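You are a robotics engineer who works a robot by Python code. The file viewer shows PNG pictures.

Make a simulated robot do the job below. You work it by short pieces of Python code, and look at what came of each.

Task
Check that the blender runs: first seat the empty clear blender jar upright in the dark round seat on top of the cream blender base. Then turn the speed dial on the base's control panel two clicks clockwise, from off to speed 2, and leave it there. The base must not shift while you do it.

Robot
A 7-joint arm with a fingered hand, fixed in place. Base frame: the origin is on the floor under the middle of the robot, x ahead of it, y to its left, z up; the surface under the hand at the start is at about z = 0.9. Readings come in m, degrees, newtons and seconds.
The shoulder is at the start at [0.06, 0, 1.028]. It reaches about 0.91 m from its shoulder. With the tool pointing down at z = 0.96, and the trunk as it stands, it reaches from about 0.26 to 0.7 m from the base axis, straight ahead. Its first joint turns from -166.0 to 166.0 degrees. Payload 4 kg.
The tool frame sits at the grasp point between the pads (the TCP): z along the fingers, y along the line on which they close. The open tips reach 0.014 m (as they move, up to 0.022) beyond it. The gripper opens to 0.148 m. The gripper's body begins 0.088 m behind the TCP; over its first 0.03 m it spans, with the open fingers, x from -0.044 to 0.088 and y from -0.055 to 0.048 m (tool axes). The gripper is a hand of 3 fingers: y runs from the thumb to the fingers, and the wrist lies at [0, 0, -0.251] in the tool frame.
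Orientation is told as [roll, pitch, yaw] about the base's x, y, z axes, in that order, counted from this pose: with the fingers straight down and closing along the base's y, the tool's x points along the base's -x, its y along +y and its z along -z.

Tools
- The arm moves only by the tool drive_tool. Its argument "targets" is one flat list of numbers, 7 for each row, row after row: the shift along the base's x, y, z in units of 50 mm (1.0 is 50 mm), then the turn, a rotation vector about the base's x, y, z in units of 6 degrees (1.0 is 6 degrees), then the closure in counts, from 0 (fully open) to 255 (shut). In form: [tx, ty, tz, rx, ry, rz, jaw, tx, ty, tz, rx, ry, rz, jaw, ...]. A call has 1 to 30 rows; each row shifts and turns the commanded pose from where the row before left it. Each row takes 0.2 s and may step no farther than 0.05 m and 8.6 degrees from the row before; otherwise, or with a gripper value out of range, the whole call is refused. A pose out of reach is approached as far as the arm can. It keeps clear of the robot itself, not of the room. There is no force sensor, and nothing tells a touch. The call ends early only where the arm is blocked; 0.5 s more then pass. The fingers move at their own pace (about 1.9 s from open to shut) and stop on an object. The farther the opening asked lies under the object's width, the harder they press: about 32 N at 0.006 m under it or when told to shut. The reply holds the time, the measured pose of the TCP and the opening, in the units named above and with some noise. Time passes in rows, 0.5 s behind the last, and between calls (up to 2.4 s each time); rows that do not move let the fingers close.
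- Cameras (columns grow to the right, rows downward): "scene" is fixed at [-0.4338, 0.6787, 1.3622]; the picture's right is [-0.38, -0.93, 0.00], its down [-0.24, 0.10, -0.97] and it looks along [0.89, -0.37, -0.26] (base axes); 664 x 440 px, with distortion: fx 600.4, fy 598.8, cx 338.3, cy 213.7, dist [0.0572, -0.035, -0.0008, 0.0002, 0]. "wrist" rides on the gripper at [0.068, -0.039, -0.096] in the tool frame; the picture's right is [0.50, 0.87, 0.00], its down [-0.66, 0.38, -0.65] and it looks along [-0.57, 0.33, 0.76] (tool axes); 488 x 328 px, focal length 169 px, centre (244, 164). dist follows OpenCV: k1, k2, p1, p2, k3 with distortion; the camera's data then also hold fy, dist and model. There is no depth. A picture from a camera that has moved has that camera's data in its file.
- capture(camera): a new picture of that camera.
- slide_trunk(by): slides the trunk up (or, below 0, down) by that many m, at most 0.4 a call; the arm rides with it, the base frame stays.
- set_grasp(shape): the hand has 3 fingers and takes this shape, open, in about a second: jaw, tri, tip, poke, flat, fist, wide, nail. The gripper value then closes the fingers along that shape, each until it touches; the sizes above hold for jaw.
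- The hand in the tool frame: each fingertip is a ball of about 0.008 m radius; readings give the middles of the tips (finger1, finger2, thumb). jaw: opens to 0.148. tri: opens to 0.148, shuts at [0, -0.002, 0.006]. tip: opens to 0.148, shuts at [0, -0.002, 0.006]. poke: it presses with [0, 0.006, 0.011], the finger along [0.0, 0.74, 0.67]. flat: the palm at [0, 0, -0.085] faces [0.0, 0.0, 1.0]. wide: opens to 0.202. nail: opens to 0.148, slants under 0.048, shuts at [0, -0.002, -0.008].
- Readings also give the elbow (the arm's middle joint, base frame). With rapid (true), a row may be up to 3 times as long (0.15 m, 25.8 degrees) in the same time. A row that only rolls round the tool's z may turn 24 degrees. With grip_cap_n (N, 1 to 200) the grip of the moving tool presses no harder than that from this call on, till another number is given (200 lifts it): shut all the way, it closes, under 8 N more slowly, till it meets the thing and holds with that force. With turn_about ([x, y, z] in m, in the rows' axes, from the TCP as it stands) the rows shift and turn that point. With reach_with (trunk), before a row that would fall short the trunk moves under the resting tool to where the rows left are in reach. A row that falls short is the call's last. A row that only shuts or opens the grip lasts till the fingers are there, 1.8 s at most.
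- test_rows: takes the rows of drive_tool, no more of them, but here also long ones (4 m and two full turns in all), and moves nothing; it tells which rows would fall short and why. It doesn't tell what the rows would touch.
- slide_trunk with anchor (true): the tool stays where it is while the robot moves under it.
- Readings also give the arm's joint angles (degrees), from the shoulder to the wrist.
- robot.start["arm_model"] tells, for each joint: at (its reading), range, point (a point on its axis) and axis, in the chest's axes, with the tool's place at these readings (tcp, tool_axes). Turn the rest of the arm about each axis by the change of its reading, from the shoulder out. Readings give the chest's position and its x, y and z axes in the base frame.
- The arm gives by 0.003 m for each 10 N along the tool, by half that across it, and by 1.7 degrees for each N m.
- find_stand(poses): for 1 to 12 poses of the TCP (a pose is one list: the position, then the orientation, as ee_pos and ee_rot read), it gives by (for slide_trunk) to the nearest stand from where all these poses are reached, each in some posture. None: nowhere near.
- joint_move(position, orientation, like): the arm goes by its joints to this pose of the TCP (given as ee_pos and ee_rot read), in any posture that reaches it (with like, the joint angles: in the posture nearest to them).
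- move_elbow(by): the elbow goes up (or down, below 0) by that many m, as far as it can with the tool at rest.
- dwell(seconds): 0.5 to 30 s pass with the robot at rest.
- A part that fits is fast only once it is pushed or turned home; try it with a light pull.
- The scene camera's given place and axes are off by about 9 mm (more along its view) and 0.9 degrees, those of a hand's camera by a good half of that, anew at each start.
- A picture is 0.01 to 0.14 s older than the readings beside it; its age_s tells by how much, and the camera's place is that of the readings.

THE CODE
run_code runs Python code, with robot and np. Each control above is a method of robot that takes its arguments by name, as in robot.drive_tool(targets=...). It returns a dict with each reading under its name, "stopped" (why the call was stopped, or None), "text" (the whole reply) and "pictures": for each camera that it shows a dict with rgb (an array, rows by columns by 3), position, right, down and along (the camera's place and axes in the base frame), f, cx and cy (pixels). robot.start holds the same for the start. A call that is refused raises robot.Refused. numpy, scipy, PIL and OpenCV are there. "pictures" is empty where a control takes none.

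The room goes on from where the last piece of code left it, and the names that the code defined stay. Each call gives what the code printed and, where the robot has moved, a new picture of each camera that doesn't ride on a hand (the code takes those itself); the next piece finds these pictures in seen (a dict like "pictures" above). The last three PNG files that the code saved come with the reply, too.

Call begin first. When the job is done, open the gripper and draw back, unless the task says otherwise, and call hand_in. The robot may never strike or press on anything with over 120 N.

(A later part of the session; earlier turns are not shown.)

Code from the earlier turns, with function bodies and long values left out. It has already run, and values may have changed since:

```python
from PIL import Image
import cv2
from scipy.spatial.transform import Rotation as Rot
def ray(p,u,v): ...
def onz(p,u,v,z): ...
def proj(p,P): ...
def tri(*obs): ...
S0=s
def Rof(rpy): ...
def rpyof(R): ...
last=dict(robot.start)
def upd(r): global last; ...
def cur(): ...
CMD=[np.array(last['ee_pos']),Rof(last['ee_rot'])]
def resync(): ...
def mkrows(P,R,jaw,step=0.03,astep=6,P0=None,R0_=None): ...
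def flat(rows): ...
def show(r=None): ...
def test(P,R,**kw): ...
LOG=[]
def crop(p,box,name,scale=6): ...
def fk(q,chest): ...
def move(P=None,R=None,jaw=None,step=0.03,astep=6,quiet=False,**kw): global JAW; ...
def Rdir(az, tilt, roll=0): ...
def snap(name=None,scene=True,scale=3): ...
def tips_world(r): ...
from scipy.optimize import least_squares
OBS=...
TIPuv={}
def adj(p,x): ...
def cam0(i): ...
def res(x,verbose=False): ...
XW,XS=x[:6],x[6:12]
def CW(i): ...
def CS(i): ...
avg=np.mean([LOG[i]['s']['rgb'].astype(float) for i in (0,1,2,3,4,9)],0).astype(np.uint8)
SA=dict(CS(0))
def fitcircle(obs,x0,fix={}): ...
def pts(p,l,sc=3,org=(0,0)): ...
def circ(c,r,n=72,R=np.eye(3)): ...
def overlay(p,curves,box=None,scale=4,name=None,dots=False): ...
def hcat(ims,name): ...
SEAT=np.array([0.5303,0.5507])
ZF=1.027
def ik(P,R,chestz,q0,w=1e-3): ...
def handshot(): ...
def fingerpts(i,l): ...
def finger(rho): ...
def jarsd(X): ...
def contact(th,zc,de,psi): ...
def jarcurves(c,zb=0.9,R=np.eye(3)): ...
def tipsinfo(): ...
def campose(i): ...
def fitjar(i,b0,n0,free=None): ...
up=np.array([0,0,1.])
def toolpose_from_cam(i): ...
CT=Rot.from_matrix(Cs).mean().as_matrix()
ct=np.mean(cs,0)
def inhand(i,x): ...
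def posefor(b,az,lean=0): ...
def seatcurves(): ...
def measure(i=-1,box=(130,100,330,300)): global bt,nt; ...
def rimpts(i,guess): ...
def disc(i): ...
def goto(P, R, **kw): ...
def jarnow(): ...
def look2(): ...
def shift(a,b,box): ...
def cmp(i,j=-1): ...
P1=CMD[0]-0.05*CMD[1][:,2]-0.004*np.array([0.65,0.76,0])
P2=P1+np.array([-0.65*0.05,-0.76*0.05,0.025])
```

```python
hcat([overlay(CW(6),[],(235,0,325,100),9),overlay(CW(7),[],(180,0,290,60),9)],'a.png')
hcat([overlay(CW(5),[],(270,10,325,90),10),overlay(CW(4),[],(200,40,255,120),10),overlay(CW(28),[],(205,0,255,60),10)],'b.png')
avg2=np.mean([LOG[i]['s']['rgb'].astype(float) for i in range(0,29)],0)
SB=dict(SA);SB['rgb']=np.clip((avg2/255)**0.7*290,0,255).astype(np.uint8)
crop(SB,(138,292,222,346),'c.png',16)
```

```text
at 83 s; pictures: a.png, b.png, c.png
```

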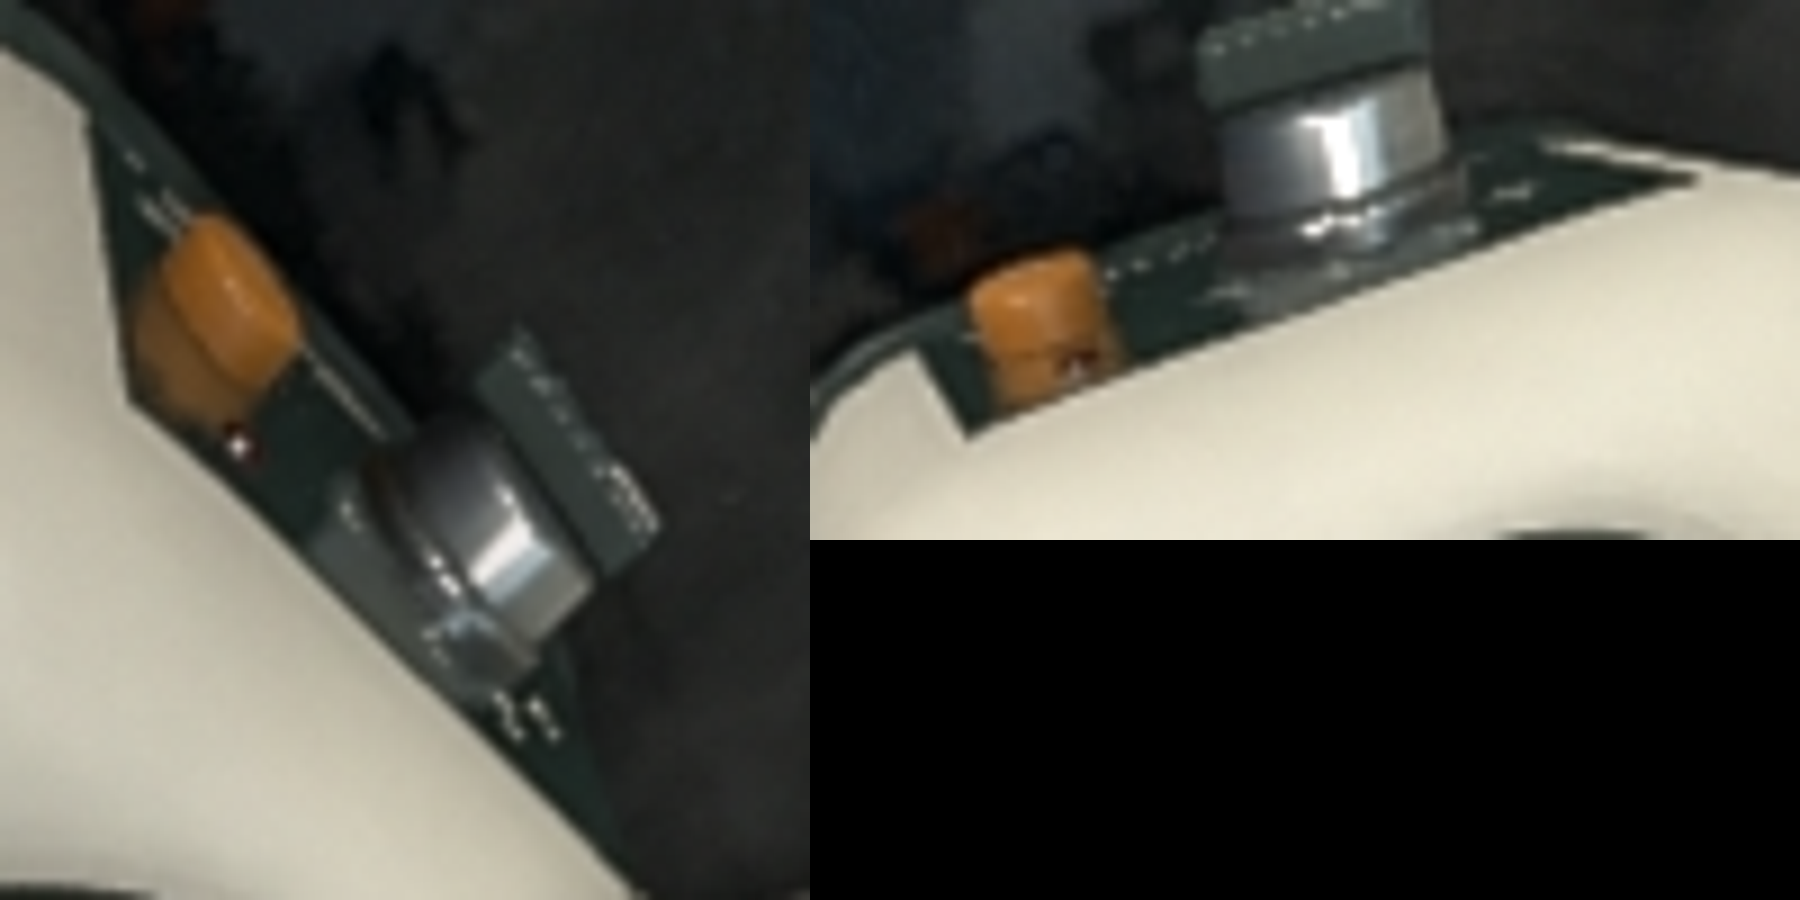

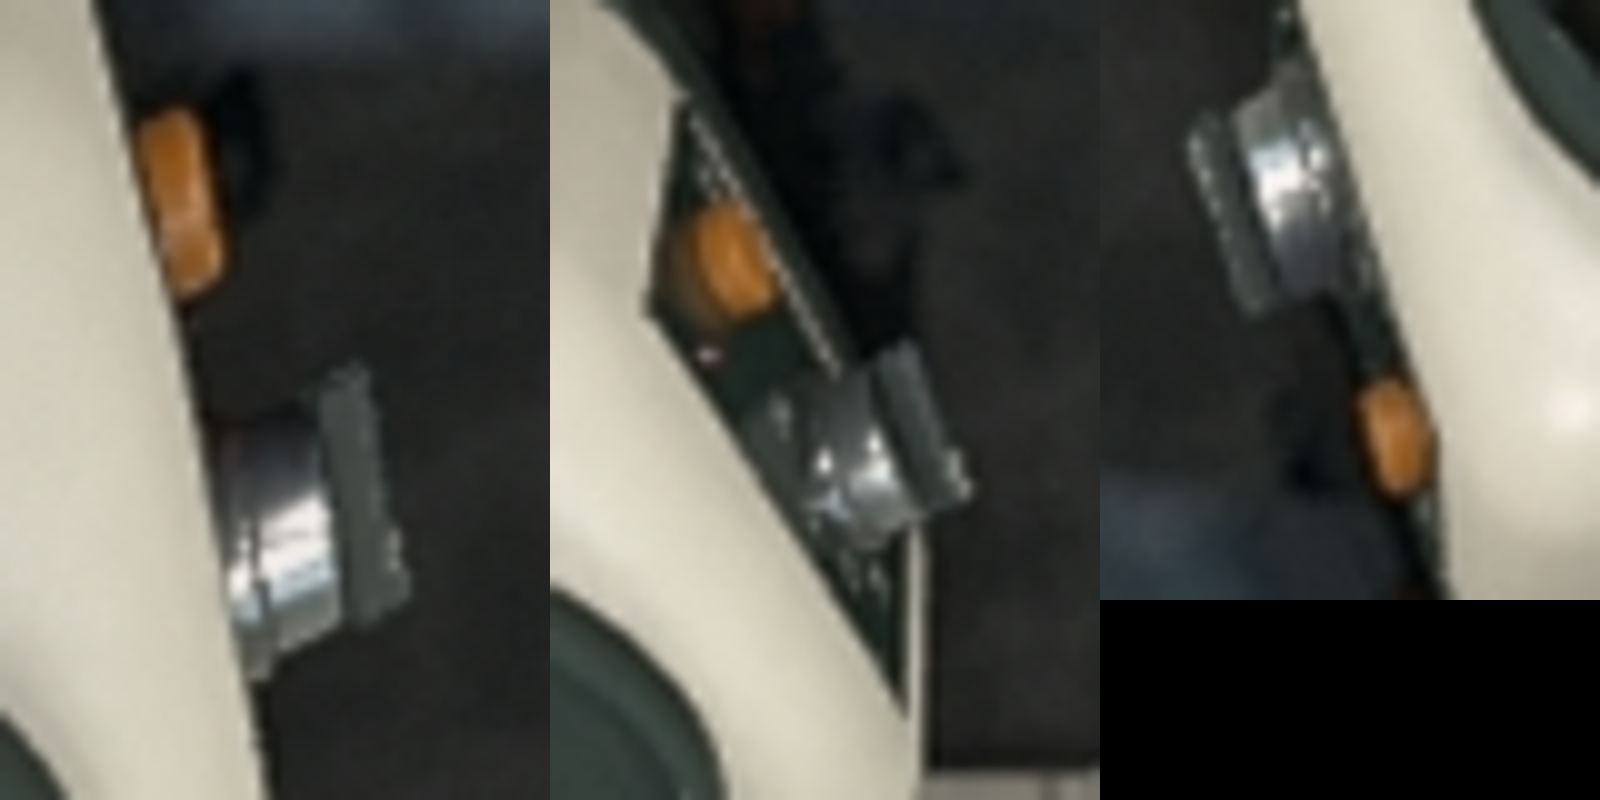

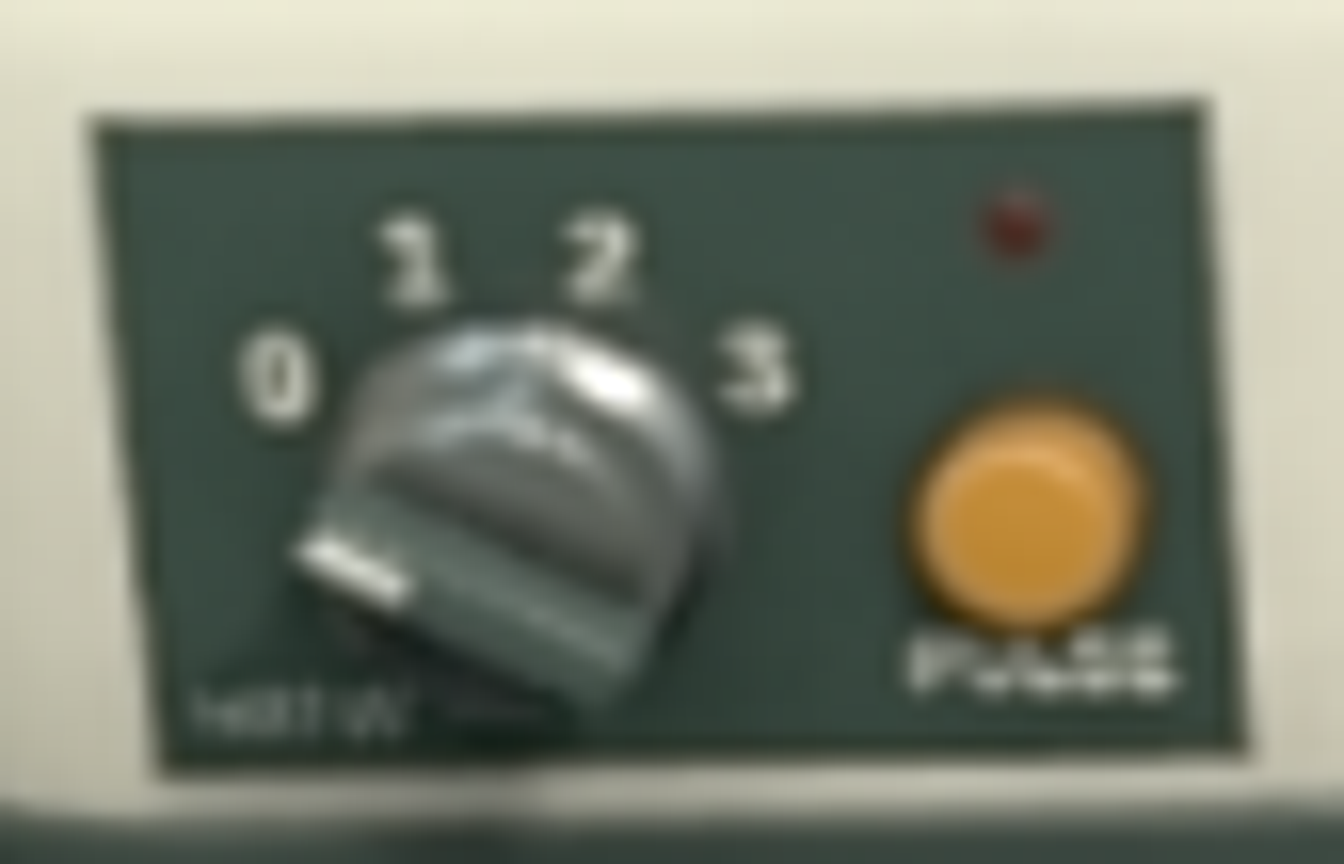

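```python
def s_(u,v): return (SA,138+u/16,292+v/16)
def w6(u,v): return (CW(6),235+u/9,v/9)
def w7(u,v): return (CW(7),180+(u-810)/9,v/9)
def w5(u,v): return (CW(5),270+u/10,10+v/10)
def w4(u,v): return (CW(4),200+(u-550)/10,40+v/10)
def w28(u,v): return (CW(28),205+(u-1100)/10,v/10)
TR=tri(s_(1212,98),w6(126,402),w7(966,442),w4(645,315));print('TR',TR)
BR=tri(s_(1253,758),w6(85,115),w7(918,348),w4(675,98));print('BR',BR)
TL=tri(s_(85,115),w7(1705,180),w4(908,722));print('TL',TL)
BL=tri(s_(158,780),w7(1540,145),w4(912,530));print('BL',BL)
print('lamp',tri(s_(1016,230),w6(240,445),w7(1075,368),w4(708,353)))
print('bar white end',tri(s_(303,545),w6(660,527),w5(408,590),w4(970,492),w28(1190,135)))
print('bar other end',tri(s_(608,690),w6(522,330),w5(362,365),w4(912,345),w28(1240,310)))
print('white inner',tri(s_(408,595),w6(615,468),w5(392,535),w4(952,455)))
print('cup top',tri((CW(2),1016/3,388/3),(CW(3),871/3,382/3),(CW(9),859/3,618/3),(CW(12),398/3,212/3)))
print('bowl top',tri((CW(2),947/3,468/3),(CW(3),817/3,455/3),(CW(9),770/3,593/3),(CW(12),443/3,80/3),(CW(8),975/3,660/3)))
print('avocado',tri((CW(2),1060/3,461/3),(CW(3),922/3,469/3),(CW(12),282/3,45/3),(CW(8),972/3,711/3)))
for uv in [(757,432),(880,197),(965,511)]: print('board',onz(CW(3),uv[0]/3,uv[1]/3,0.915))
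for uv in [(925,3),(1250,230),(1460,390)]: P=onz(CW(3),uv[0]/3,uv[1]/3,0.9);print('edge',P,P[:2]@[0.712,0.702])
```

```text
TR (array([0.4324, 0.5333, 0.9952]), [0.0006, 0.0004, 0.0008, 0.0009])
BR (array([0.4321, 0.5335, 0.9253]), [0.0004, 0.0005, 0.0003, 0.001])
TL (array([0.472 , 0.6324, 0.9958]), [0.0006, 0.0002, 0.0008])
BL (array([0.4741, 0.634 , 0.9258]), [0.0026, 0.0014, 0.0013])
lamp (array([0.438 , 0.551 , 0.9823]), [0.0006, 0.0008, 0.001, 0.0008])
bar white end (array([0.436 , 0.6176, 0.9634]), [0.0012, 0.0015, 0.0001, 0.0006, 0.0033])
bar other end (array([0.4268, 0.5928, 0.9475]), [0.0011, 0.0009, 0.0008, 0.0007, 0.0023])
white inner (array([0.4344, 0.6109, 0.9584]), [0.001, 0.0002, 0.0004, 0.0007])
cup top (array([0.0636, 0.6156, 0.9775]), [0.0009, 0.0025, 0.0019, 0.0037])
bowl top (array([0.1265, 0.6817, 0.9614]), [0.006, 0.0016, 0.0026, 0.0054, 0.0007])
avocado (array([0.0332, 0.7461, 0.9483]), [0.0009, 0.0007, 0.0007, 0.0008])
board [0.1782 0.6687 0.915 ]
board [0.0256 0.5018 0.915 ]
board [-0.0112  0.856   0.915 ]
edge [-0.0216  0.4083  0.9   ] 0.27123218795379833
edge [-0.2472  0.6316  0.9   ] 0.26739937322295254
edge [-0.4775  0.8703  0.9   ] 0.27098846422076356
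at 83 s; pictures: none, as the robot has not moved
```

```python
ER=TR[0]-TL[0];ER[2]=0;ER/=np.linalg.norm(ER);NP=np.cross(ER,up);print(ER,NP)
PP=(TR[0]+TL[0]+BR[0])/3
def onpanel(p,u,v,h=0):
    o,d=ray(p,u,v);return o+d*((PP+NP*h-o)@NP)/(d@NP)
def pc(X): return np.array([(X-DC)@ER,(X-DC)[2],(X-DC)@NP])
DC=np.array([0.4314,0.6052,0.9555]);DC=DC-NP*((DC-PP)@NP);print('dial foot',DC)
for n,uv in (('0',(277,378)),('1',(412,260)),('2',(600,258)),('3',(758,368)),('pulse',(1045,500))):
    q=pc(onpanel(*s_(*uv)));print(n,q,np.hypot(*q[:2]),np.degrees(np.arctan2(q[1],q[0])))
move([0.30,0.36,1.20],Rdir(67,45,210),quiet=True)
ims=[];ids=[]
for sh,j in (('tri',185),('tip',185),('nail',185)):
    upd(robot.set_grasp(shape=sh));JAW=0
    move(jaw=j,quiet=True,grip_cap_n=200);upd(robot.dwell(seconds=0.5));print(sh);tipsinfo();ims.append(handshot());ids.append(len(LOG)-1)
hcat(ims,'a.png')
```

```text
[-0.3705 -0.9288  0.    ] [-0.9288  0.3705  0.    ]
dial foot [0.4569 0.595  0.9555]
0 [-0.0243  0.0122  0.    ] 0.027218504676541633 153.414915776656
1 [-0.0104  0.0242  0.    ] 0.0263288301601138 113.3649248920906
2 [0.0074 0.0239 0.    ] 0.02504716594813207 72.91466427231708
3 [0.0214 0.0121 0.    ] 0.02458017342290755 29.453379694407992
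pulse [ 0.0477 -0.0025  0.    ] 0.047801631413079824 -2.9799576807502666
tri
[[0.0238, 0.0139, 0.0058], [-0.0243, 0.0144, 0.0053], [-0.0001, -0.0292, 0.0061]] [0.0276, 0.0282, 0.0292] 0.0398
snap 29
tip
[[0.0252, 0.0143, 0.0061], [-0.0239, 0.0138, 0.0058], [-0.0002, -0.0278, 0.0065]] [0.029, 0.0276, 0.0278] 0.0395
snap 30
nail
[[0.0235, 0.0138, -0.0086], [-0.0251, 0.0148, -0.0093], [-0.0003, -0.0292, -0.0083]] [0.0273, 0.0291, 0.0292] 0.0395
snap 31
at 97 s; pictures: scene
```

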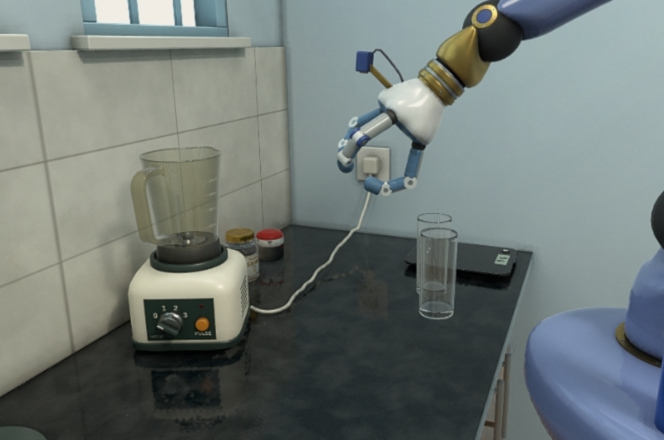

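View /workdir/runs/start0/a.png

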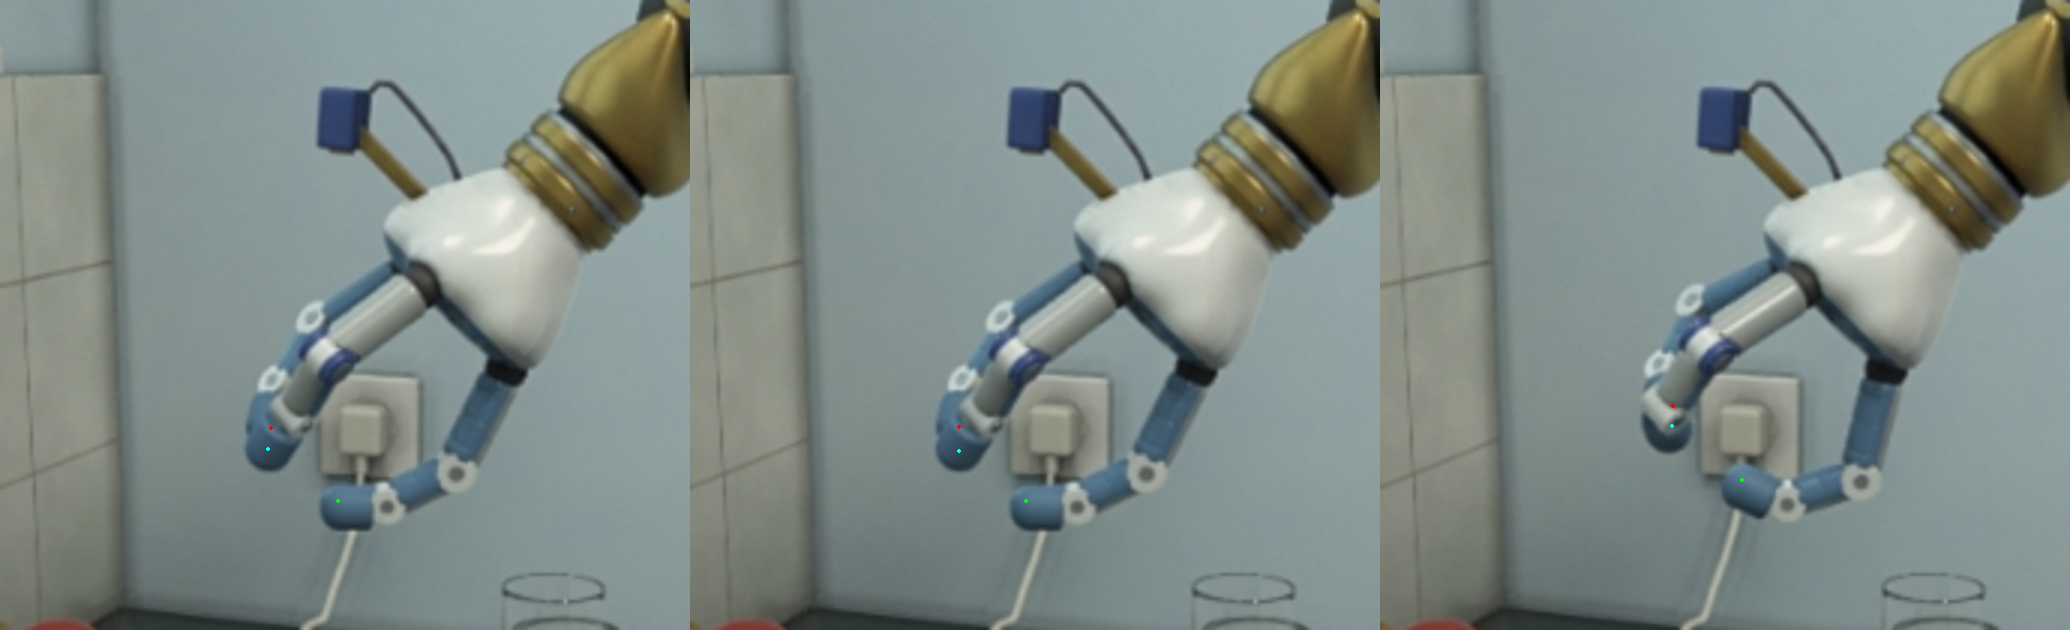

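```python
upd(robot.set_grasp(shape='poke'));JAW=0
upd(robot.dwell(seconds=0.5));print(last['text'])
ims=[handshot()]
move(None,Rdir(67,45,90),astep=8,quiet=True);upd(robot.dwell(seconds=0.5));tipsinfo();ims.append(handshot());IP=len(LOG)-1
hcat(ims,'a.png')
Image.fromarray(LOG[-1]['w']['rgb']).resize((1464,984),Image.LANCZOS).save('w1.png')
```

```text
time: 99.2
ee_pos: [0.2981, 0.3616, 1.2009]
ee_rot: [-26.5, 37.8, -152.0]
finger_gap: 0.0
shape: poke
fingertips: [[0.0167, 0.0097, -0.0316], [-0.017, 0.0087, -0.0315], [-0.0002, -0.0005, 0.0064]]
joint angles: [-50.4, -13.9, -0.8, 130.2, 32.0, 23.4, 77.4]
elbow: [0.032, -0.0352, 1.488]
trunk travel left (down, up): [-0.589, 0.001]
chest position: [0.0006, -0.0001, 1.1541]
chest axes: [[1.0, 0.0, 0.0], [0.0, 1.0, -0.0001], [0.0, 0.0001, 1.0]]
snap 32
[[0.0167, 0.0097, -0.0316], [-0.017, 0.0087, -0.0315], [-0.0002, -0.0005, 0.0064]] [0.0193, 0.0191, 0.0005] 0.0
snap 33
at 103 s; pictures: scene, a.png, w1.png
```

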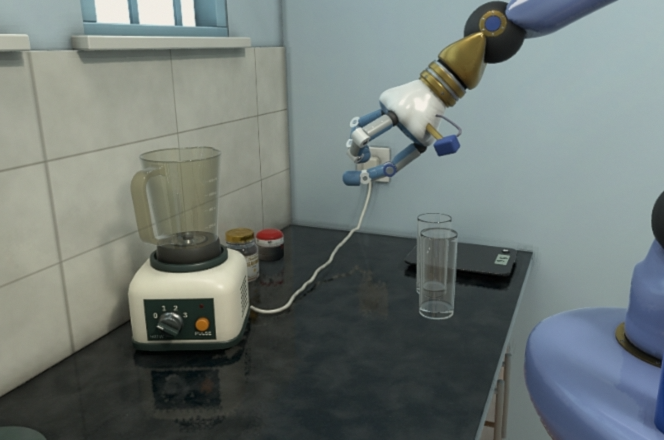

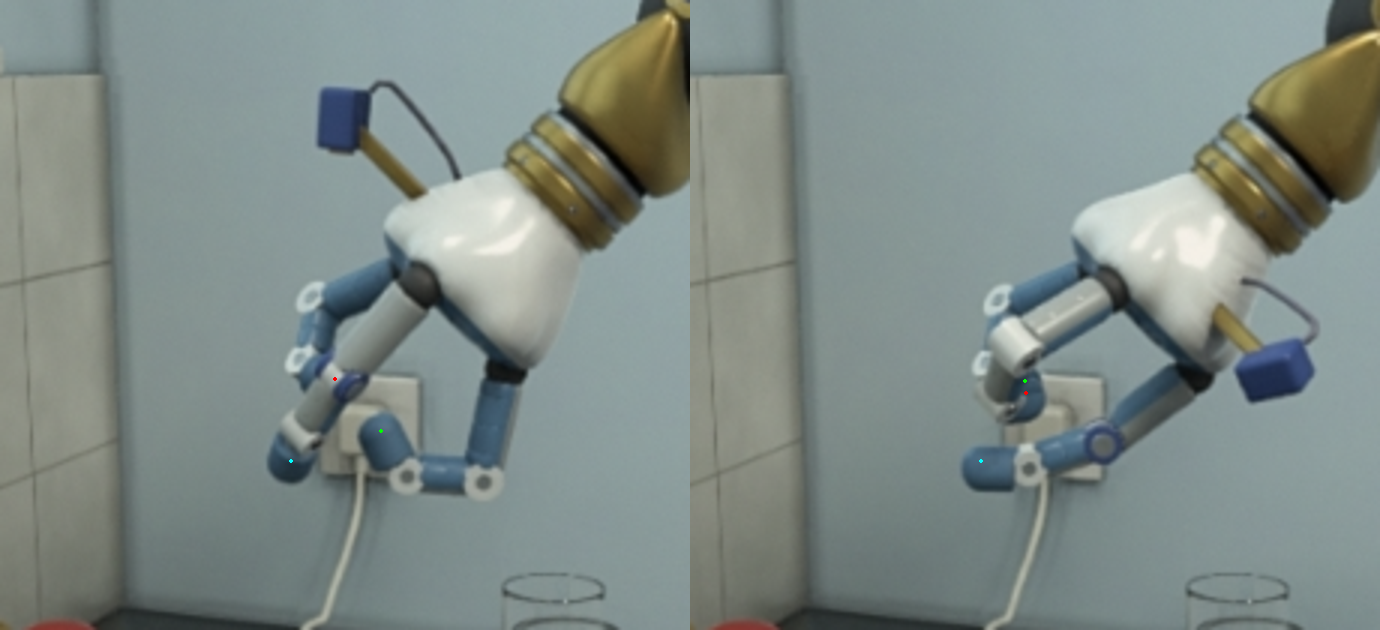

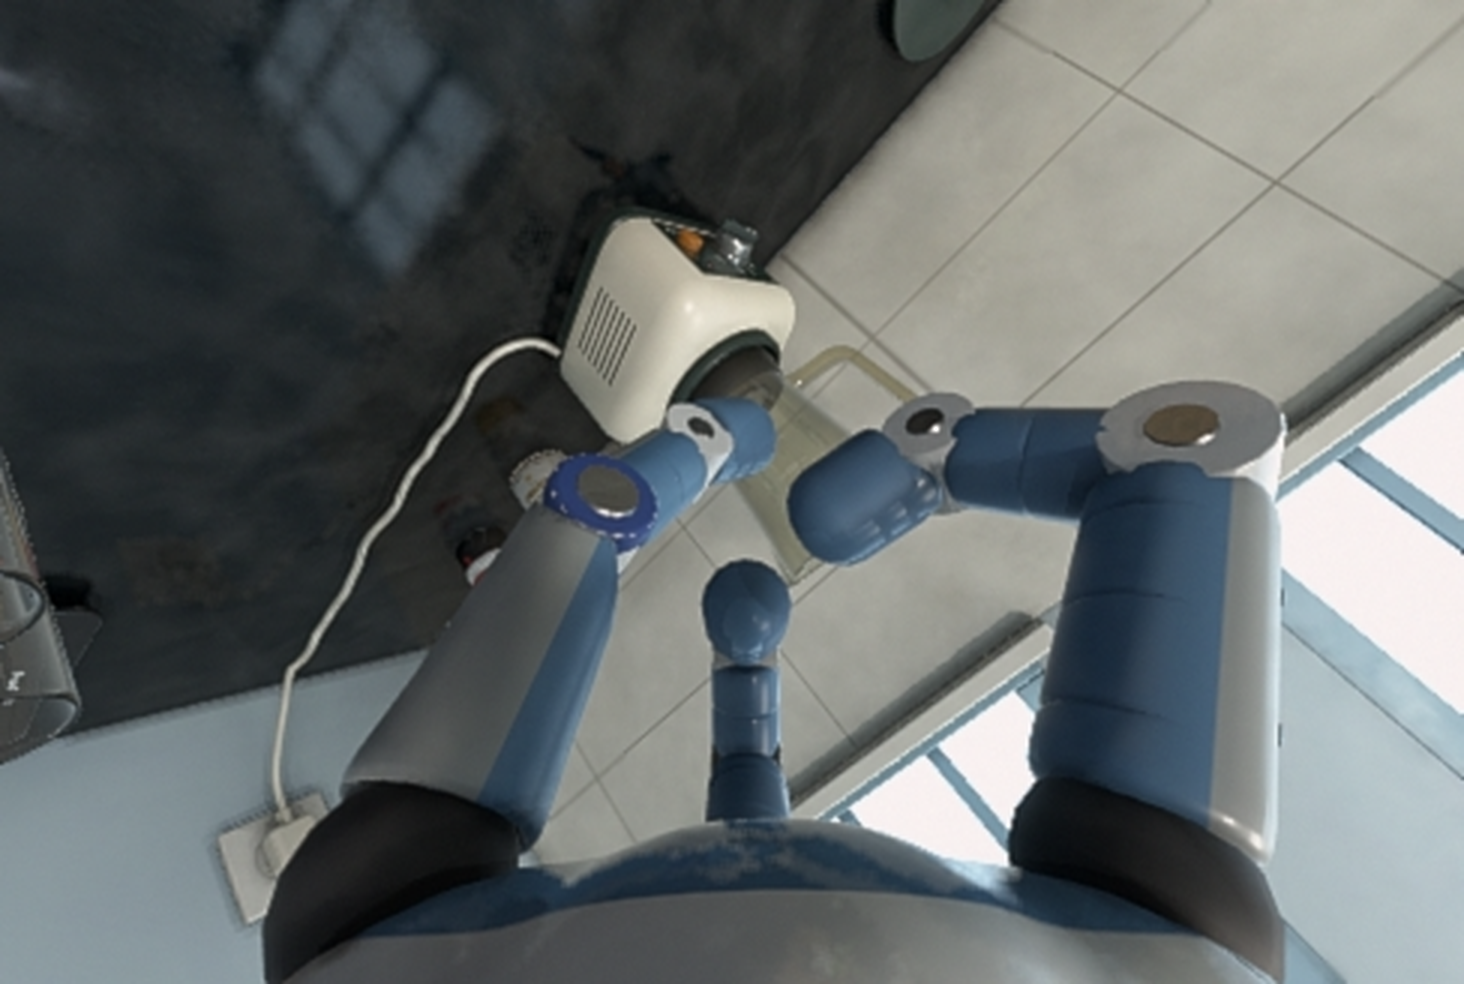

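View /workdir/runs/start0/a.png

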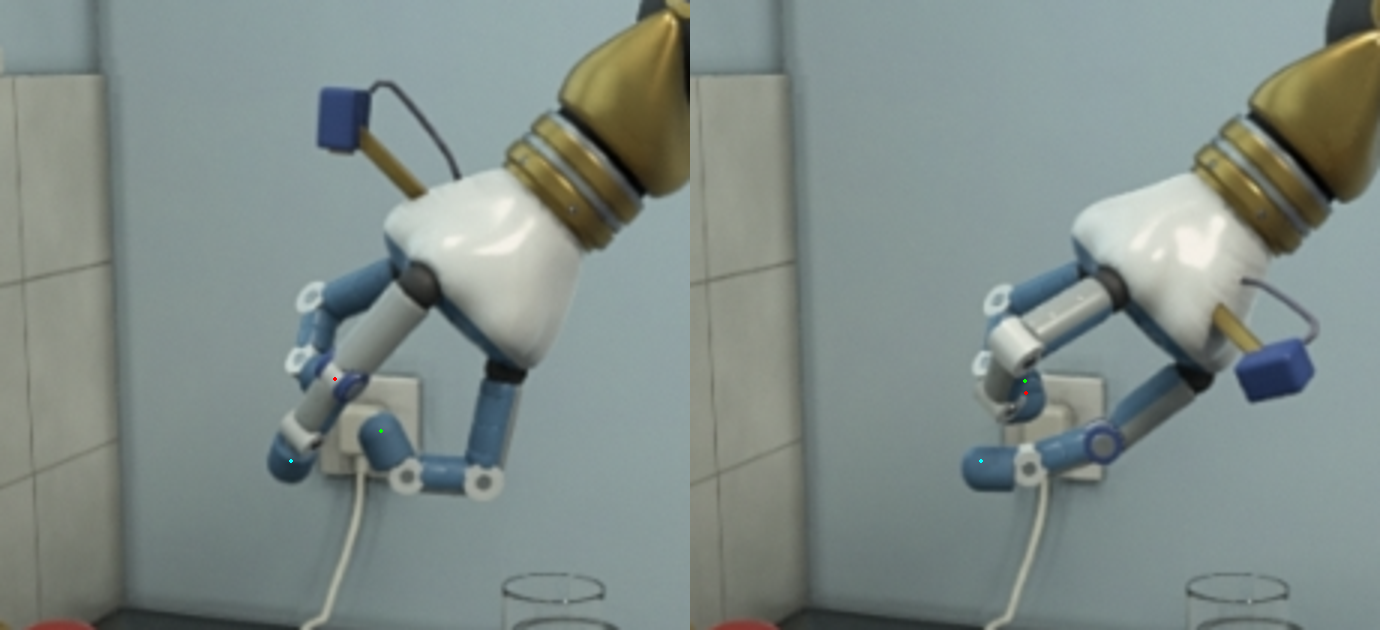

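```python
zt=-(0.42*ER+0.31*up+0.85*NP);zt/=np.linalg.norm(zt)
yt=-NP-(-NP@zt)*zt;yt/=np.linalg.norm(yt);RP=np.stack([np.cross(yt,zt),yt,zt],1);print(rpyof(RP))
TT=np.array([0,-0.0005,0.0064])
def tipat(a,b,h): return DC+a*ER+b*up+h*NP
def tcpfor(a,b,h,R=None): return tipat(a,b,h)-(RP if R is None else R)@TT
Pso=tcpfor(-0.016,-0.004,0.03)-0.05*zt
Pvia=np.array([0.34,0.50,1.13])
print(Pso,CMD[0],np.degrees(Rot.from_matrix(RP@CMD[1].T).as_rotvec()))
print(test(Pvia,RP));print(test(Pso,RP,P0=Pvia,R0_=RP) if False else '')
rows=mkrows(Pvia,RP,0,0.045,8)+mkrows(Pso,RP,0,0.045,8,P0=Pvia,R0_=RP)+mkrows(tcpfor(-0.016,-0.004,0.026),RP,0,0.045,8,P0=Pso,R0_=RP)
print(len(rows),robot.test_rows(targets=flat(rows))['text'])
q=np.array(last['joint angles'])
for P,R in [(CMD[0]+(Pvia-CMD[0])*t,Rot.from_rotvec(Rot.from_matrix(RP@CMD[1].T).as_rotvec()*t).as_matrix()@CMD[1]) for t in np.linspace(0,1,7)]+[(Pso,RP),(tcpfor(-0.016,-0.004,0.026),RP)]:
    q,e1,e2=ik(P,R,1.154,q);pp=fk(q,np.array([0,0,1.154]))[2];print(q.round(0),round(e1,4),'elbow',pp[3].round(3),'wrist',pp[5].round(3))
```

```text
[  58.4444   53.5691 -111.7441]
[0.3816 0.6163 0.9693] [0.3  0.36 1.2 ] [ 60.2869  10.0727 -87.4722]
every row is in reach
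fingertips at the last pose, as now bent (base frame): [[0.313, 0.5, 1.159], [0.306, 0.482, 1.131], [0.343, 0.501, 1.128]]

21 every row is in reach
fingertips at the last pose, as now bent (base frame): [[0.406, 0.618, 0.983], [0.398, 0.6, 0.955], [0.436, 0.62, 0.952]]
[-78. -15. -25. 130.  12.  20. -25.] 0.0 elbow [ 0.063 -0.06   1.488] wrist [0.231 0.197 1.377]
[-56. -12.   0. 136.  17.   3. -10.] 0.0 elbow [ 0.042 -0.027  1.491] wrist [0.2   0.214 1.339]
[-56.  -5.  10. 138.  54. -18. -26.] 0.0 elbow [0.057 0.006 1.493] wrist [0.168 0.245 1.302]
[-61.   4.  14. 135.  63. -39. -14.] 0.0 elbow [0.081 0.057 1.487] wrist [0.139 0.29  1.268]
[-66.  15.  16. 127.  73. -56.  -5.] 0.0 elbow [0.1   0.116 1.47 ] wrist [0.117 0.347 1.24 ]
[-71.  26.  16. 114.  82. -68.   4.] 0.0 elbow [0.11  0.173 1.441] wrist [0.104 0.412 1.22 ]
[-73.  36.  15.  99.  91. -78.  10.] 0.0 elbow [0.116 0.222 1.404] wrist [0.102 0.481 1.208]
[-76.  72.  12.  58.  87. -75.   4.] 0.0 elbow [0.131 0.324 1.223] wrist [0.144 0.597 1.047]
[-73.  77.  10.  51.  86. -70.   1.] 0.0 elbow [0.153 0.323 1.197] wrist [0.195 0.6   1.032]
at 103 s; pictures: scene
```

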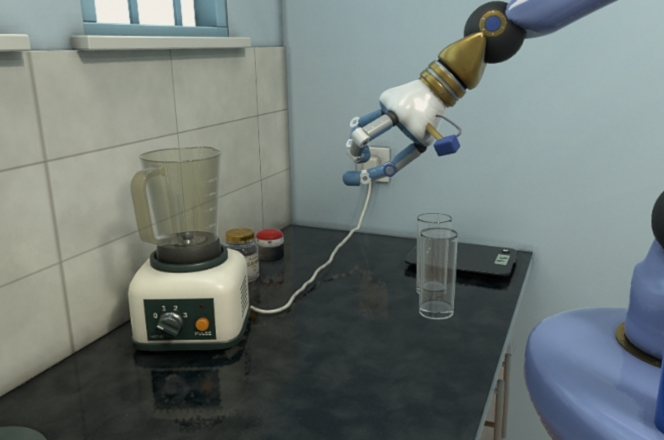

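```python
move(Pvia,RP,step=0.02,astep=4)
snap('w1.png')
print(test([0.345,0.60,1.03],RP))
```

```text
t 109.7 pos [0.3382, 0.501, 1.1287] rot [58.5, 53.3, -111.6] gap 0.0 stop None q [-59.2, 41.0, 36.0, 98.3, 82.5, -88.4, 8.8] elbow [0.1662, 0.2214, 1.3911] trunk [-0.589, 0.001]
snap 34
every row is in reach
fingertips at the last pose, as now bent (base frame): [[0.318, 0.6, 1.059], [0.31, 0.582, 1.031], [0.348, 0.602, 1.028]]
at 110 s; pictures: scene, w1.png
```

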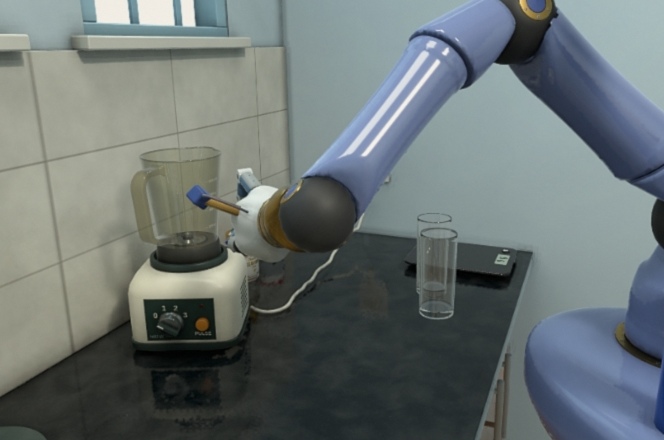

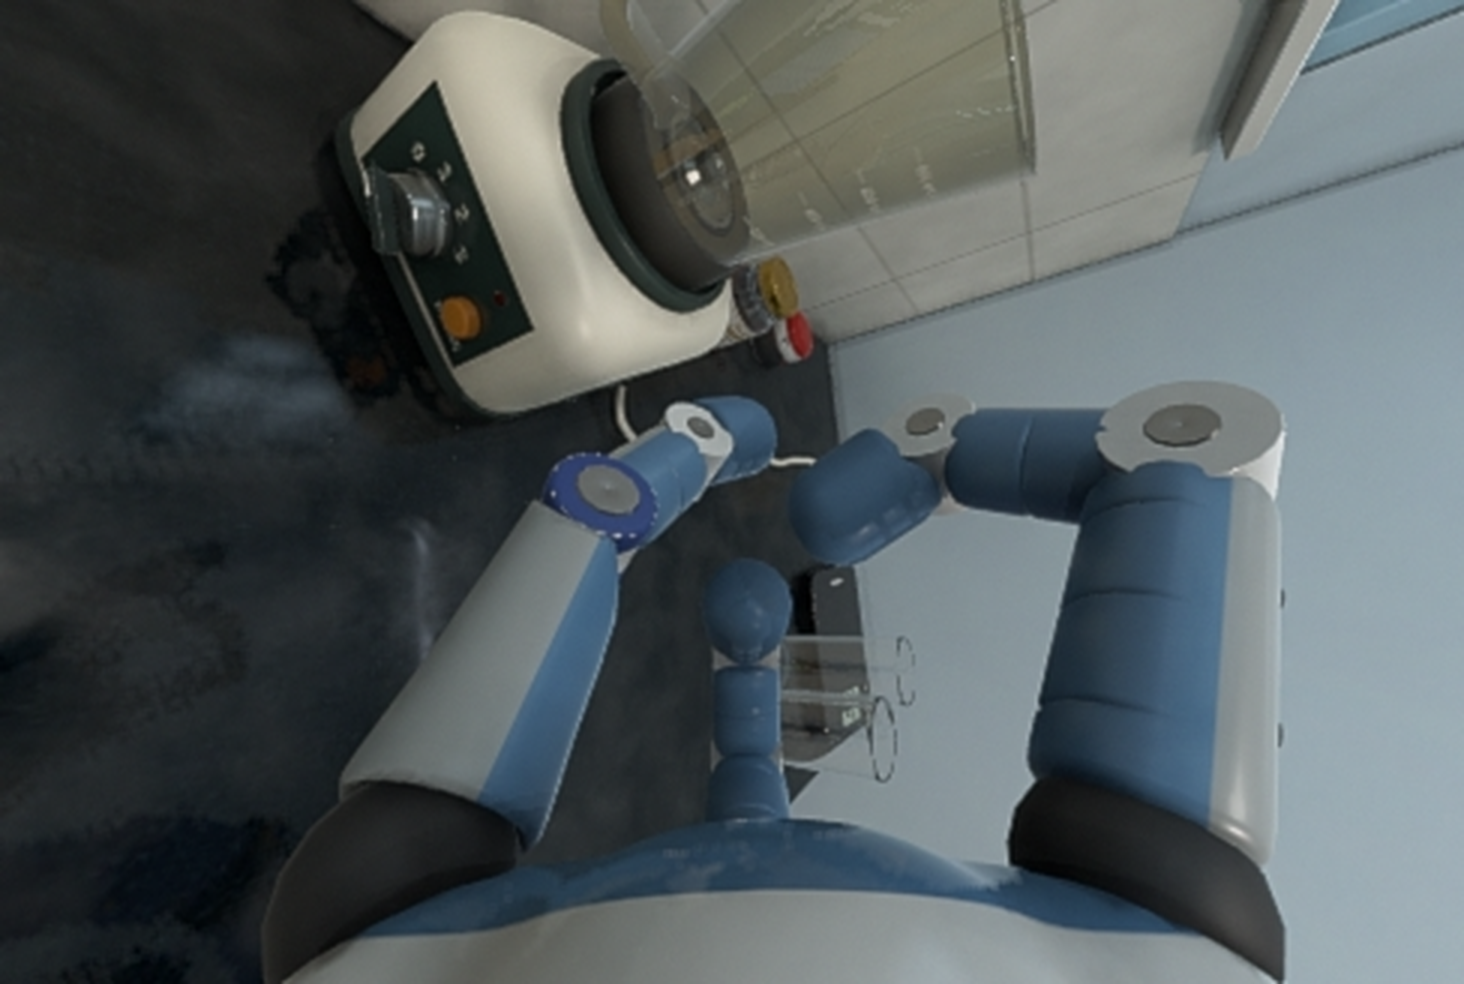

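```python
RPAN=np.stack([ER,up,NP],1)
def dialcurves(ang=150,hf=0.018,hb=0.0276,rk=0.0155,wb=0.0035):
    c,s=np.cos(np.radians(ang)),np.sin(np.radians(ang))
    def bar(h): 
        L=[(rk,wb),(rk,-wb),(-rk,-wb),(-rk,wb),(rk,wb)]
        Q=np.array([tipat(x*c-y*s,x*s+y*c,h) for x,y in L]);return np.concatenate([np.linspace(Q[k],Q[k+1],12 if k%2 else 3) for k in range(4)])
    return [circ(DC,0.018,36,RPAN),circ(DC+NP*hf,rk,36,RPAN),bar(hb),np.array([TR[0],TL[0],BR[0],BL[0]])]
def tipnow():
    t=tips_world(last)[2];q=pc(t);print('tip (right,up,out)',q,'r %.4f ang %.1f'%(np.hypot(*q[:2]),np.degrees(np.arctan2(q[1],q[0]))%360),'thumb',last['fingertips'][2]);return q
def dialshot(ang=150,half=45,sc=10,model=True):
    snap();p=dict(CW(-1));p['rgb']=np.clip((p['rgb']/255.)**0.7*290,0,255).astype(np.uint8)
    uv=proj(p,DC+0.015*NP)[0].astype(int)
    return overlay(p,dialcurves(ang)+[tips_world(last)[2][None]] if model else [],(uv[0]-half,uv[1]-half,uv[0]+half,uv[1]+half),sc,dots=True),(uv[0]-half,uv[1]-half)
move(tcpfor(0.05,0.05,0.09),RP,step=0.02,quiet=True)
move(tcpfor(0.05,0.012,0.06),RP,step=0.012);upd(robot.dwell(seconds=0.5));tipnow()
a,oa=dialshot()
move(tcpfor(0.0,-0.005,0.065),RP,step=0.012);upd(robot.dwell(seconds=0.5));tipnow()
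b,ob=dialshot();print(oa,ob)
hcat([a,b],'a.png')
```

```text
t 113.0 pos [0.3743, 0.5718, 0.9692] rot [58.7, 53.4, -111.3] gap 0.0 stop None q [-65.6, 67.7, 27.7, 75.3, 72.8, -84.2, 12.2] elbow [0.1775, 0.3025, 1.254] trunk [-0.589, 0.001]
tip (right,up,out) [0.0494 0.0116 0.063 ] r 0.0507 ang 13.2 thumb [-0.0002, -0.0005, 0.0064]
snap 35
t 114.9 pos [0.3881, 0.621, 0.9505] rot [58.6, 53.3, -111.6] gap 0.0 stop None q [-69.5, 77.8, 27.1, 54.1, 72.8, -81.1, 2.1] elbow [0.1607, 0.321, 1.1929] trunk [-0.589, 0.001]
tip (right,up,out) [-0.0014 -0.0074  0.0684] r 0.0075 ang 259.0 thumb [-0.0002, -0.0005, 0.0064]
snap 36
(np.int64(197), np.int64(39)) (np.int64(230), np.int64(88))
at 115 s; pictures: scene, a.png
```

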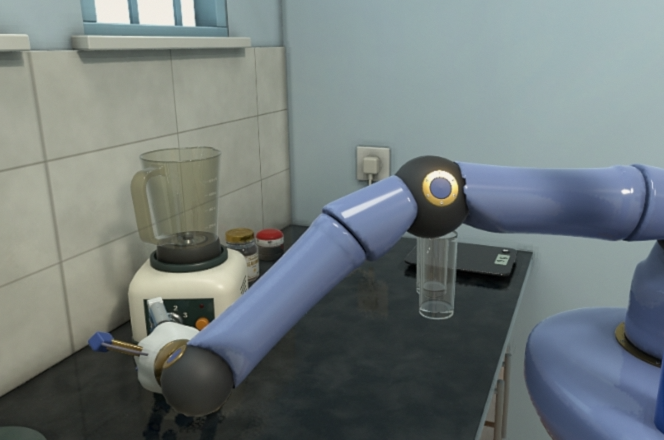

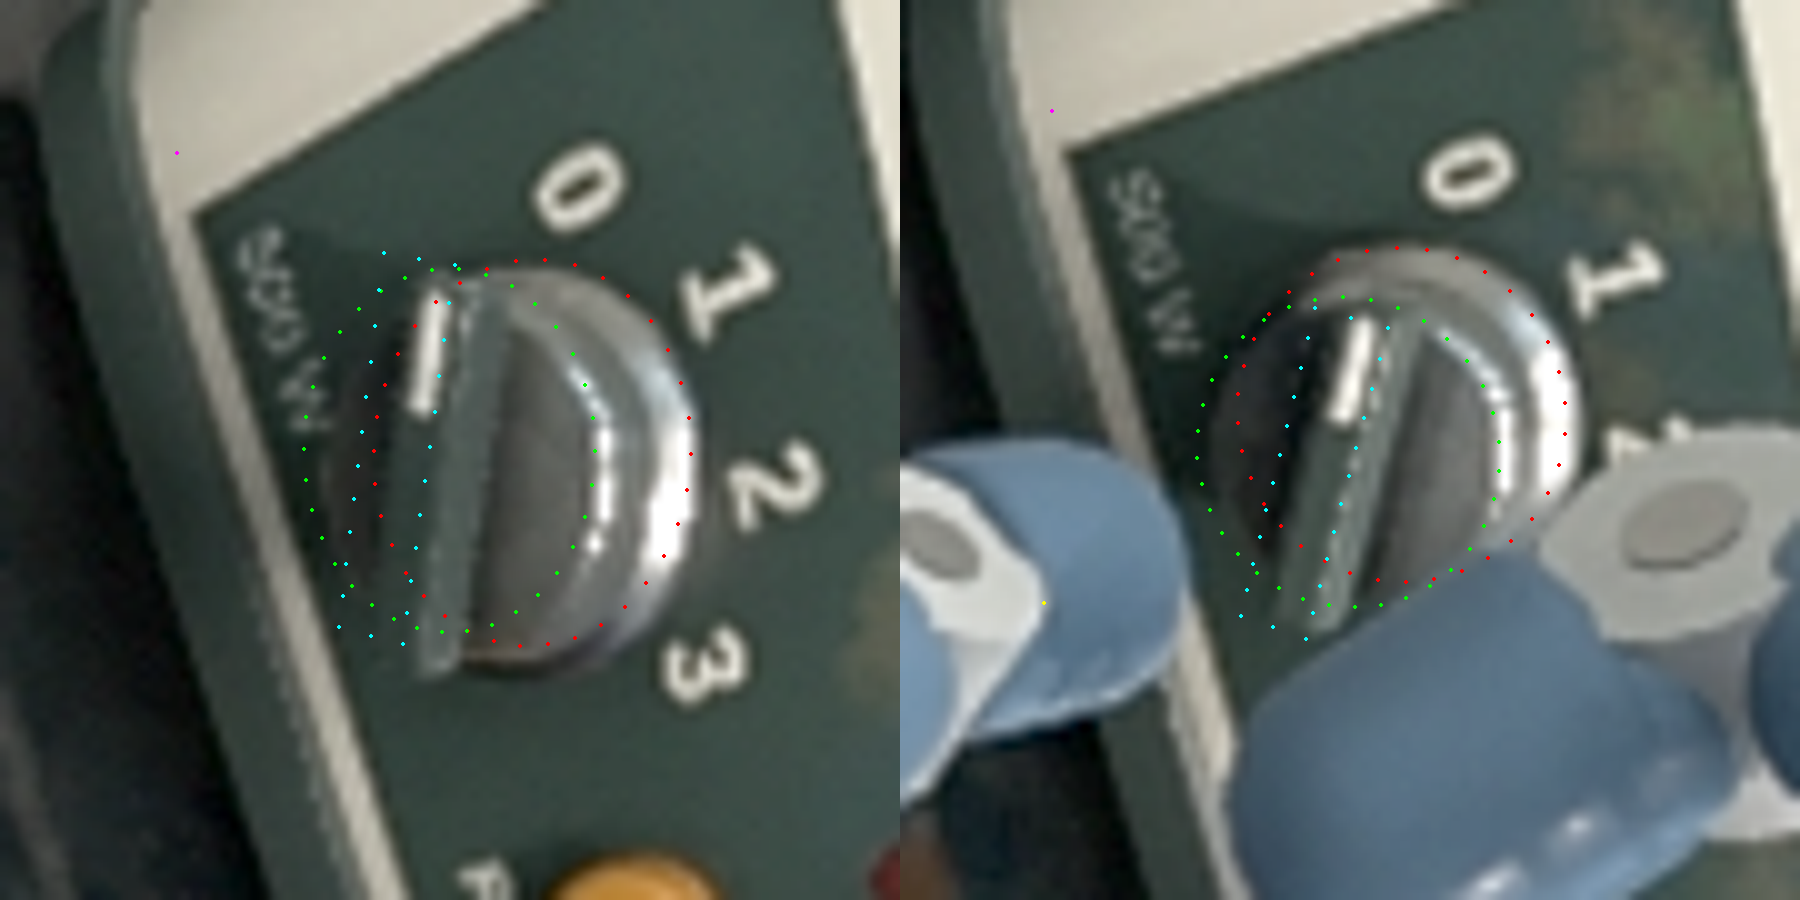

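```python
def Wt(xw): return adj(dict(position=ct,right=CT[:,0],down=CT[:,1],along=CT[:,2],f=169.3,cx=244.,cy=164.),xw)
print(proj(Wt(XW),np.array([[-0.0705,0.0411,0.0066],[-0.0335,0.0195,-0.087],[0,-0.0005,0.0064],[0.0709,0.0411,0.0064],[0,-0.0823,0.0061]]))*3)
def A35(u,v): return (197+u/10)*3,(39+v/10)*3
def A36(u,v): return (230+(u-900)/10)*3,(88+v/10)*3
def S_(u,v): return (138+u/16)*3,(292+v/16)*3
def c6(u,v): return (235+u/9)*3,v/3
def c7(u,v): return (180+(u-810)/9)*3,v/3
def c4(u,v): return (200+(u-550)/10)*3,(40+v/10)*3
def c5(u,v): return (270+u/10)*3,(10+v/10)*3
OBS.update({
'TR':{'s':S_(1212,98),6:c6(126,402),7:c7(966,442),4:c4(645,315),34:(533,331)},
'BR':{'s':S_(1253,758),6:c6(85,115),7:c7(918,348),4:c4(675,98),34:(455,367)},
'TL':{'s':S_(85,115),7:c7(1705,180),4:c4(908,722),34:(437,80)},
'BL':{'s':S_(158,780),35:A35(188,214),36:A36(1062,153)},
'l0':{'s':S_(277,378),35:A35(580,189),36:A36(1469,173),34:(419,152)},
'l3':{'s':S_(758,368),35:A35(705,675),34:(461,256)},
'l2':{'s':S_(600,258),35:A35(778,485),34:(461,212)},
'l1':{'s':S_(412,260),35:A35(725,290),36:A36(1612,278),34:(444,171)},
'w_out':{'s':S_(303,545),35:A35(436,293),36:A36(1364,319),6:c6(655,527),34:(366,170)},
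'w_in':{'s':S_(408,595),35:A35(420,414),36:A36(1340,422),6:c6(615,468),34:(369,194)},
'lamp':{'s':S_(1016,230),6:c6(240,445),7:c7(1075,368),4:c4(708,353),34:(499,299)},
})
OBS['red'][34]=(800,336);OBS['corner'][34]=(829,346)
names=list(OBS);VI=list(range(10))+[34,35,36]
X0=np.array([tri(*[(SA if i=='s' else CW(i),u/3,v/3) for i,(u,v) in OBS[n].items()])[0] for n in names])
def res2(x,verbose=False):
    xw,xs,ab=x[:6],x[6:12],x[12:14];X=x[14:14+3*len(names)].reshape(-1,3);xv=x[14+3*len(names):].reshape(-1,6)
    out=[];cams={i:adj(LOG[i]['w'],xw+xv[k]) for k,i in enumerate(VI)};cams['s']=adj(S0,xs)
    for n,P in zip(names,X):
        for i,(u,v) in OBS[n].items():
            e=proj(cams[i],P)[0]-np.array([u,v])/3;out+=list(e/0.5)
            if verbose and np.abs(e).max()>1: print(n,i,e)
    for (i,j),uv in TIPuv.items():
        r=LOG[i]['r'];t=np.array(r['fingertips'][j]);t2=t+np.r_[t[:2]/np.linalg.norm(t[:2])*ab[0],ab[1]]
        out+=list((proj(cams['s'],np.array(r['ee_pos'])+Rof(r['ee_rot'])@t2)[0]-uv)/0.8)
    uv=proj(Wt(xw),np.array([[-0.071,0.041,0.006],[-0.0338,0.0195,-0.087],[0.071,0.041,0.006],[0,-0.082,0.006]]))
    ee=[uv[0,0]-743/3,uv[1,0]-748/3,(uv[2,0]+uv[3,0])/2-(440+1051)/6,(uv[3,1]-uv[2,1])-8/3,uv[0,1]-7.5-605/3]
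    if verbose:print('hand',ee)
    out+=list(np.array(ee)/[0.5,0.8,0.7,0.7,1.2])
    out+=list(xw[:3]/0.003)+list(xw[3:]/np.radians(0.5))+list(xs[:3]/0.008)+list(xs[3:]/np.radians(0.7))+[(ab[0]-0.002)/0.003,(ab[1]-0.008)/0.001]
    out+=list((xv[:,:3]/0.0008).ravel())+list((xv[:,3:]/np.radians(0.2)).ravel())
    return np.array(out)
x0=np.r_[XW,XS,0.003,0.008,X0.ravel(),np.zeros(6*len(VI))]
sol2=least_squares(res2,x0,loss='soft_l1',x_scale=0.01,max_nfev=25)
x=sol2.x;res2(x,True);print(sol2.cost,len(sol2.fun))
print('wrist',x[:3],np.degrees(x[3:6]),'scene',x[6:9],np.degrees(x[9:12]))
LM2=dict(zip(names,x[14:14+3*len(names)].reshape(-1,3)))
for n in names[11:]+['coup']:print(n,LM2[n],pc(LM2[n]))
```

```text
[[ 738.0078  622.883 ]
 [ 739.9565  944.2366]
 [ 734.7703  439.1242]
 [1082.9548  274.4555]
 [ 389.9716  278.8994]]
coup s [0.2193 1.6928]
A 3 [-0.2352 -1.1034]
hand [np.float64(-0.6694382633354792), np.float64(-0.0382042429852163), np.float64(-0.5521033955805876), np.float64(-0.47542647465241794), np.float64(0.2703256055599752)]
50.818887252018214 367
wrist [-0.0024  0.0029 -0.0016] [-0.5554 -0.4214  0.4661] scene [-0.0002 -0.0074  0.005 ] [-0.856  -0.0776  0.8276]
TR [0.4326 0.5329 0.9945] [ 0.0667  0.039  -0.0005]
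BR [0.4324 0.5333 0.9252] [ 0.0665 -0.0303 -0.0001]
TL [0.4722 0.6317 0.9954] [-0.0398  0.0399 -0.0006]
BL [0.4702 0.6318 0.9261] [-0.0391 -0.0294  0.0012]
l0 [0.4652 0.6171 0.9683] [-0.0236  0.0128  0.0005]
l3 [0.4476 0.5745 0.9682] [0.0225 0.0127 0.0011]
l2 [0.4525 0.5882 0.9803] [0.008  0.0248 0.0015]
l1 [0.4596 0.6046 0.9797] [-0.0099  0.0242  0.001 ]
w_out [0.438  0.618  0.9629] [-0.0143  0.0074  0.0261]
w_in [0.4347 0.6102 0.9582] [-0.0059  0.0027  0.0262]
lamp [0.4383 0.5508 0.9818] [0.0479 0.0263 0.0009]
coup [0.5313 0.5504 1.0314] [ 0.0138  0.0759 -0.0856]
at 115 s; pictures: none, as the robot has not moved
```

```python
XW=x[:6].copy();XS=x[6:12].copy();_xv=x[14+3*len(names):].reshape(-1,6);XVD={i:_xv[k] for k,i in enumerate(VI)}
def CW(i): return adj(LOG[i]['w'],XW+XVD.get(i%len(LOG),0))
SA=dict(CS(0));SA['rgb']=avg
DC=tipat(-0.0007,-0.0004,0.0)
m=np.cos(np.radians(60))*ER+np.sin(np.radians(60))*up
def onside(p,u,v,w=0.0033):
    o,d=ray(p,u,v);return pc(o+d*((DC+m*w-o)@m)/(d@m))
for nm,o in (('top6',w6(590,452)),('base6',w6(535,485)),('top7',w7(1310,25)),('base7',w7(1320,85)),('top5',w5(380,480)),('base5',w5(335,490)),('top35',(CW(35),197+45.2,39+47)),('base35',(CW(35),197+49.2,39+47.5))): print(nm,onside(*o))
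def dialcurves(ang=150,hf=0.0175,hb=0.0262,rk=0.0155,wb=0.0033):
    c,s=np.cos(np.radians(ang)),np.sin(np.radians(ang))
    def bar(h): 
        L=[(rk,wb),(rk,-wb),(-rk,-wb),(-rk,wb),(rk,wb)]
        Q=np.array([tipat(x*c-y*s,x*s+y*c,h) for x,y in L]);return np.concatenate([np.linspace(Q[k],Q[k+1],12 if k%2 else 3) for k in range(4)])
    return [circ(DC+NP*0.002,0.0175,36,RPAN),circ(DC+NP*hf,rk,36,RPAN),bar(hb),np.array([LM2[n] for n in('TR','TL','BR','BL')])]
ims=[]
for i,h,sc in ((35,30,12),(6,27,13),(7,24,15)):
    p=dict(CW(i));p['rgb']=np.clip((p['rgb']/255.)**0.7*290,0,255).astype(np.uint8);uv=proj(p,DC+0.013*NP)[0].astype(int)
    ims.append(overlay(p,dialcurves(),(uv[0]-h,uv[1]-h,uv[0]+h,uv[1]+h),sc,dots=True))
hcat(ims,'a.png')
```

```text
top6 [-0.      0.0038  0.0251]
base6 [0.0015 0.0029 0.0176]
top7 [0.0009 0.0033 0.0242]
base7 [0.0011 0.0032 0.0179]
top5 [0.0027 0.0022 0.0249]
base5 [0.0036 0.0017 0.0186]
top35 [-0.0001  0.0039  0.0249]
base35 [0.0002 0.0037 0.0166]
at 115 s; pictures: none, as the robot has not moved
```

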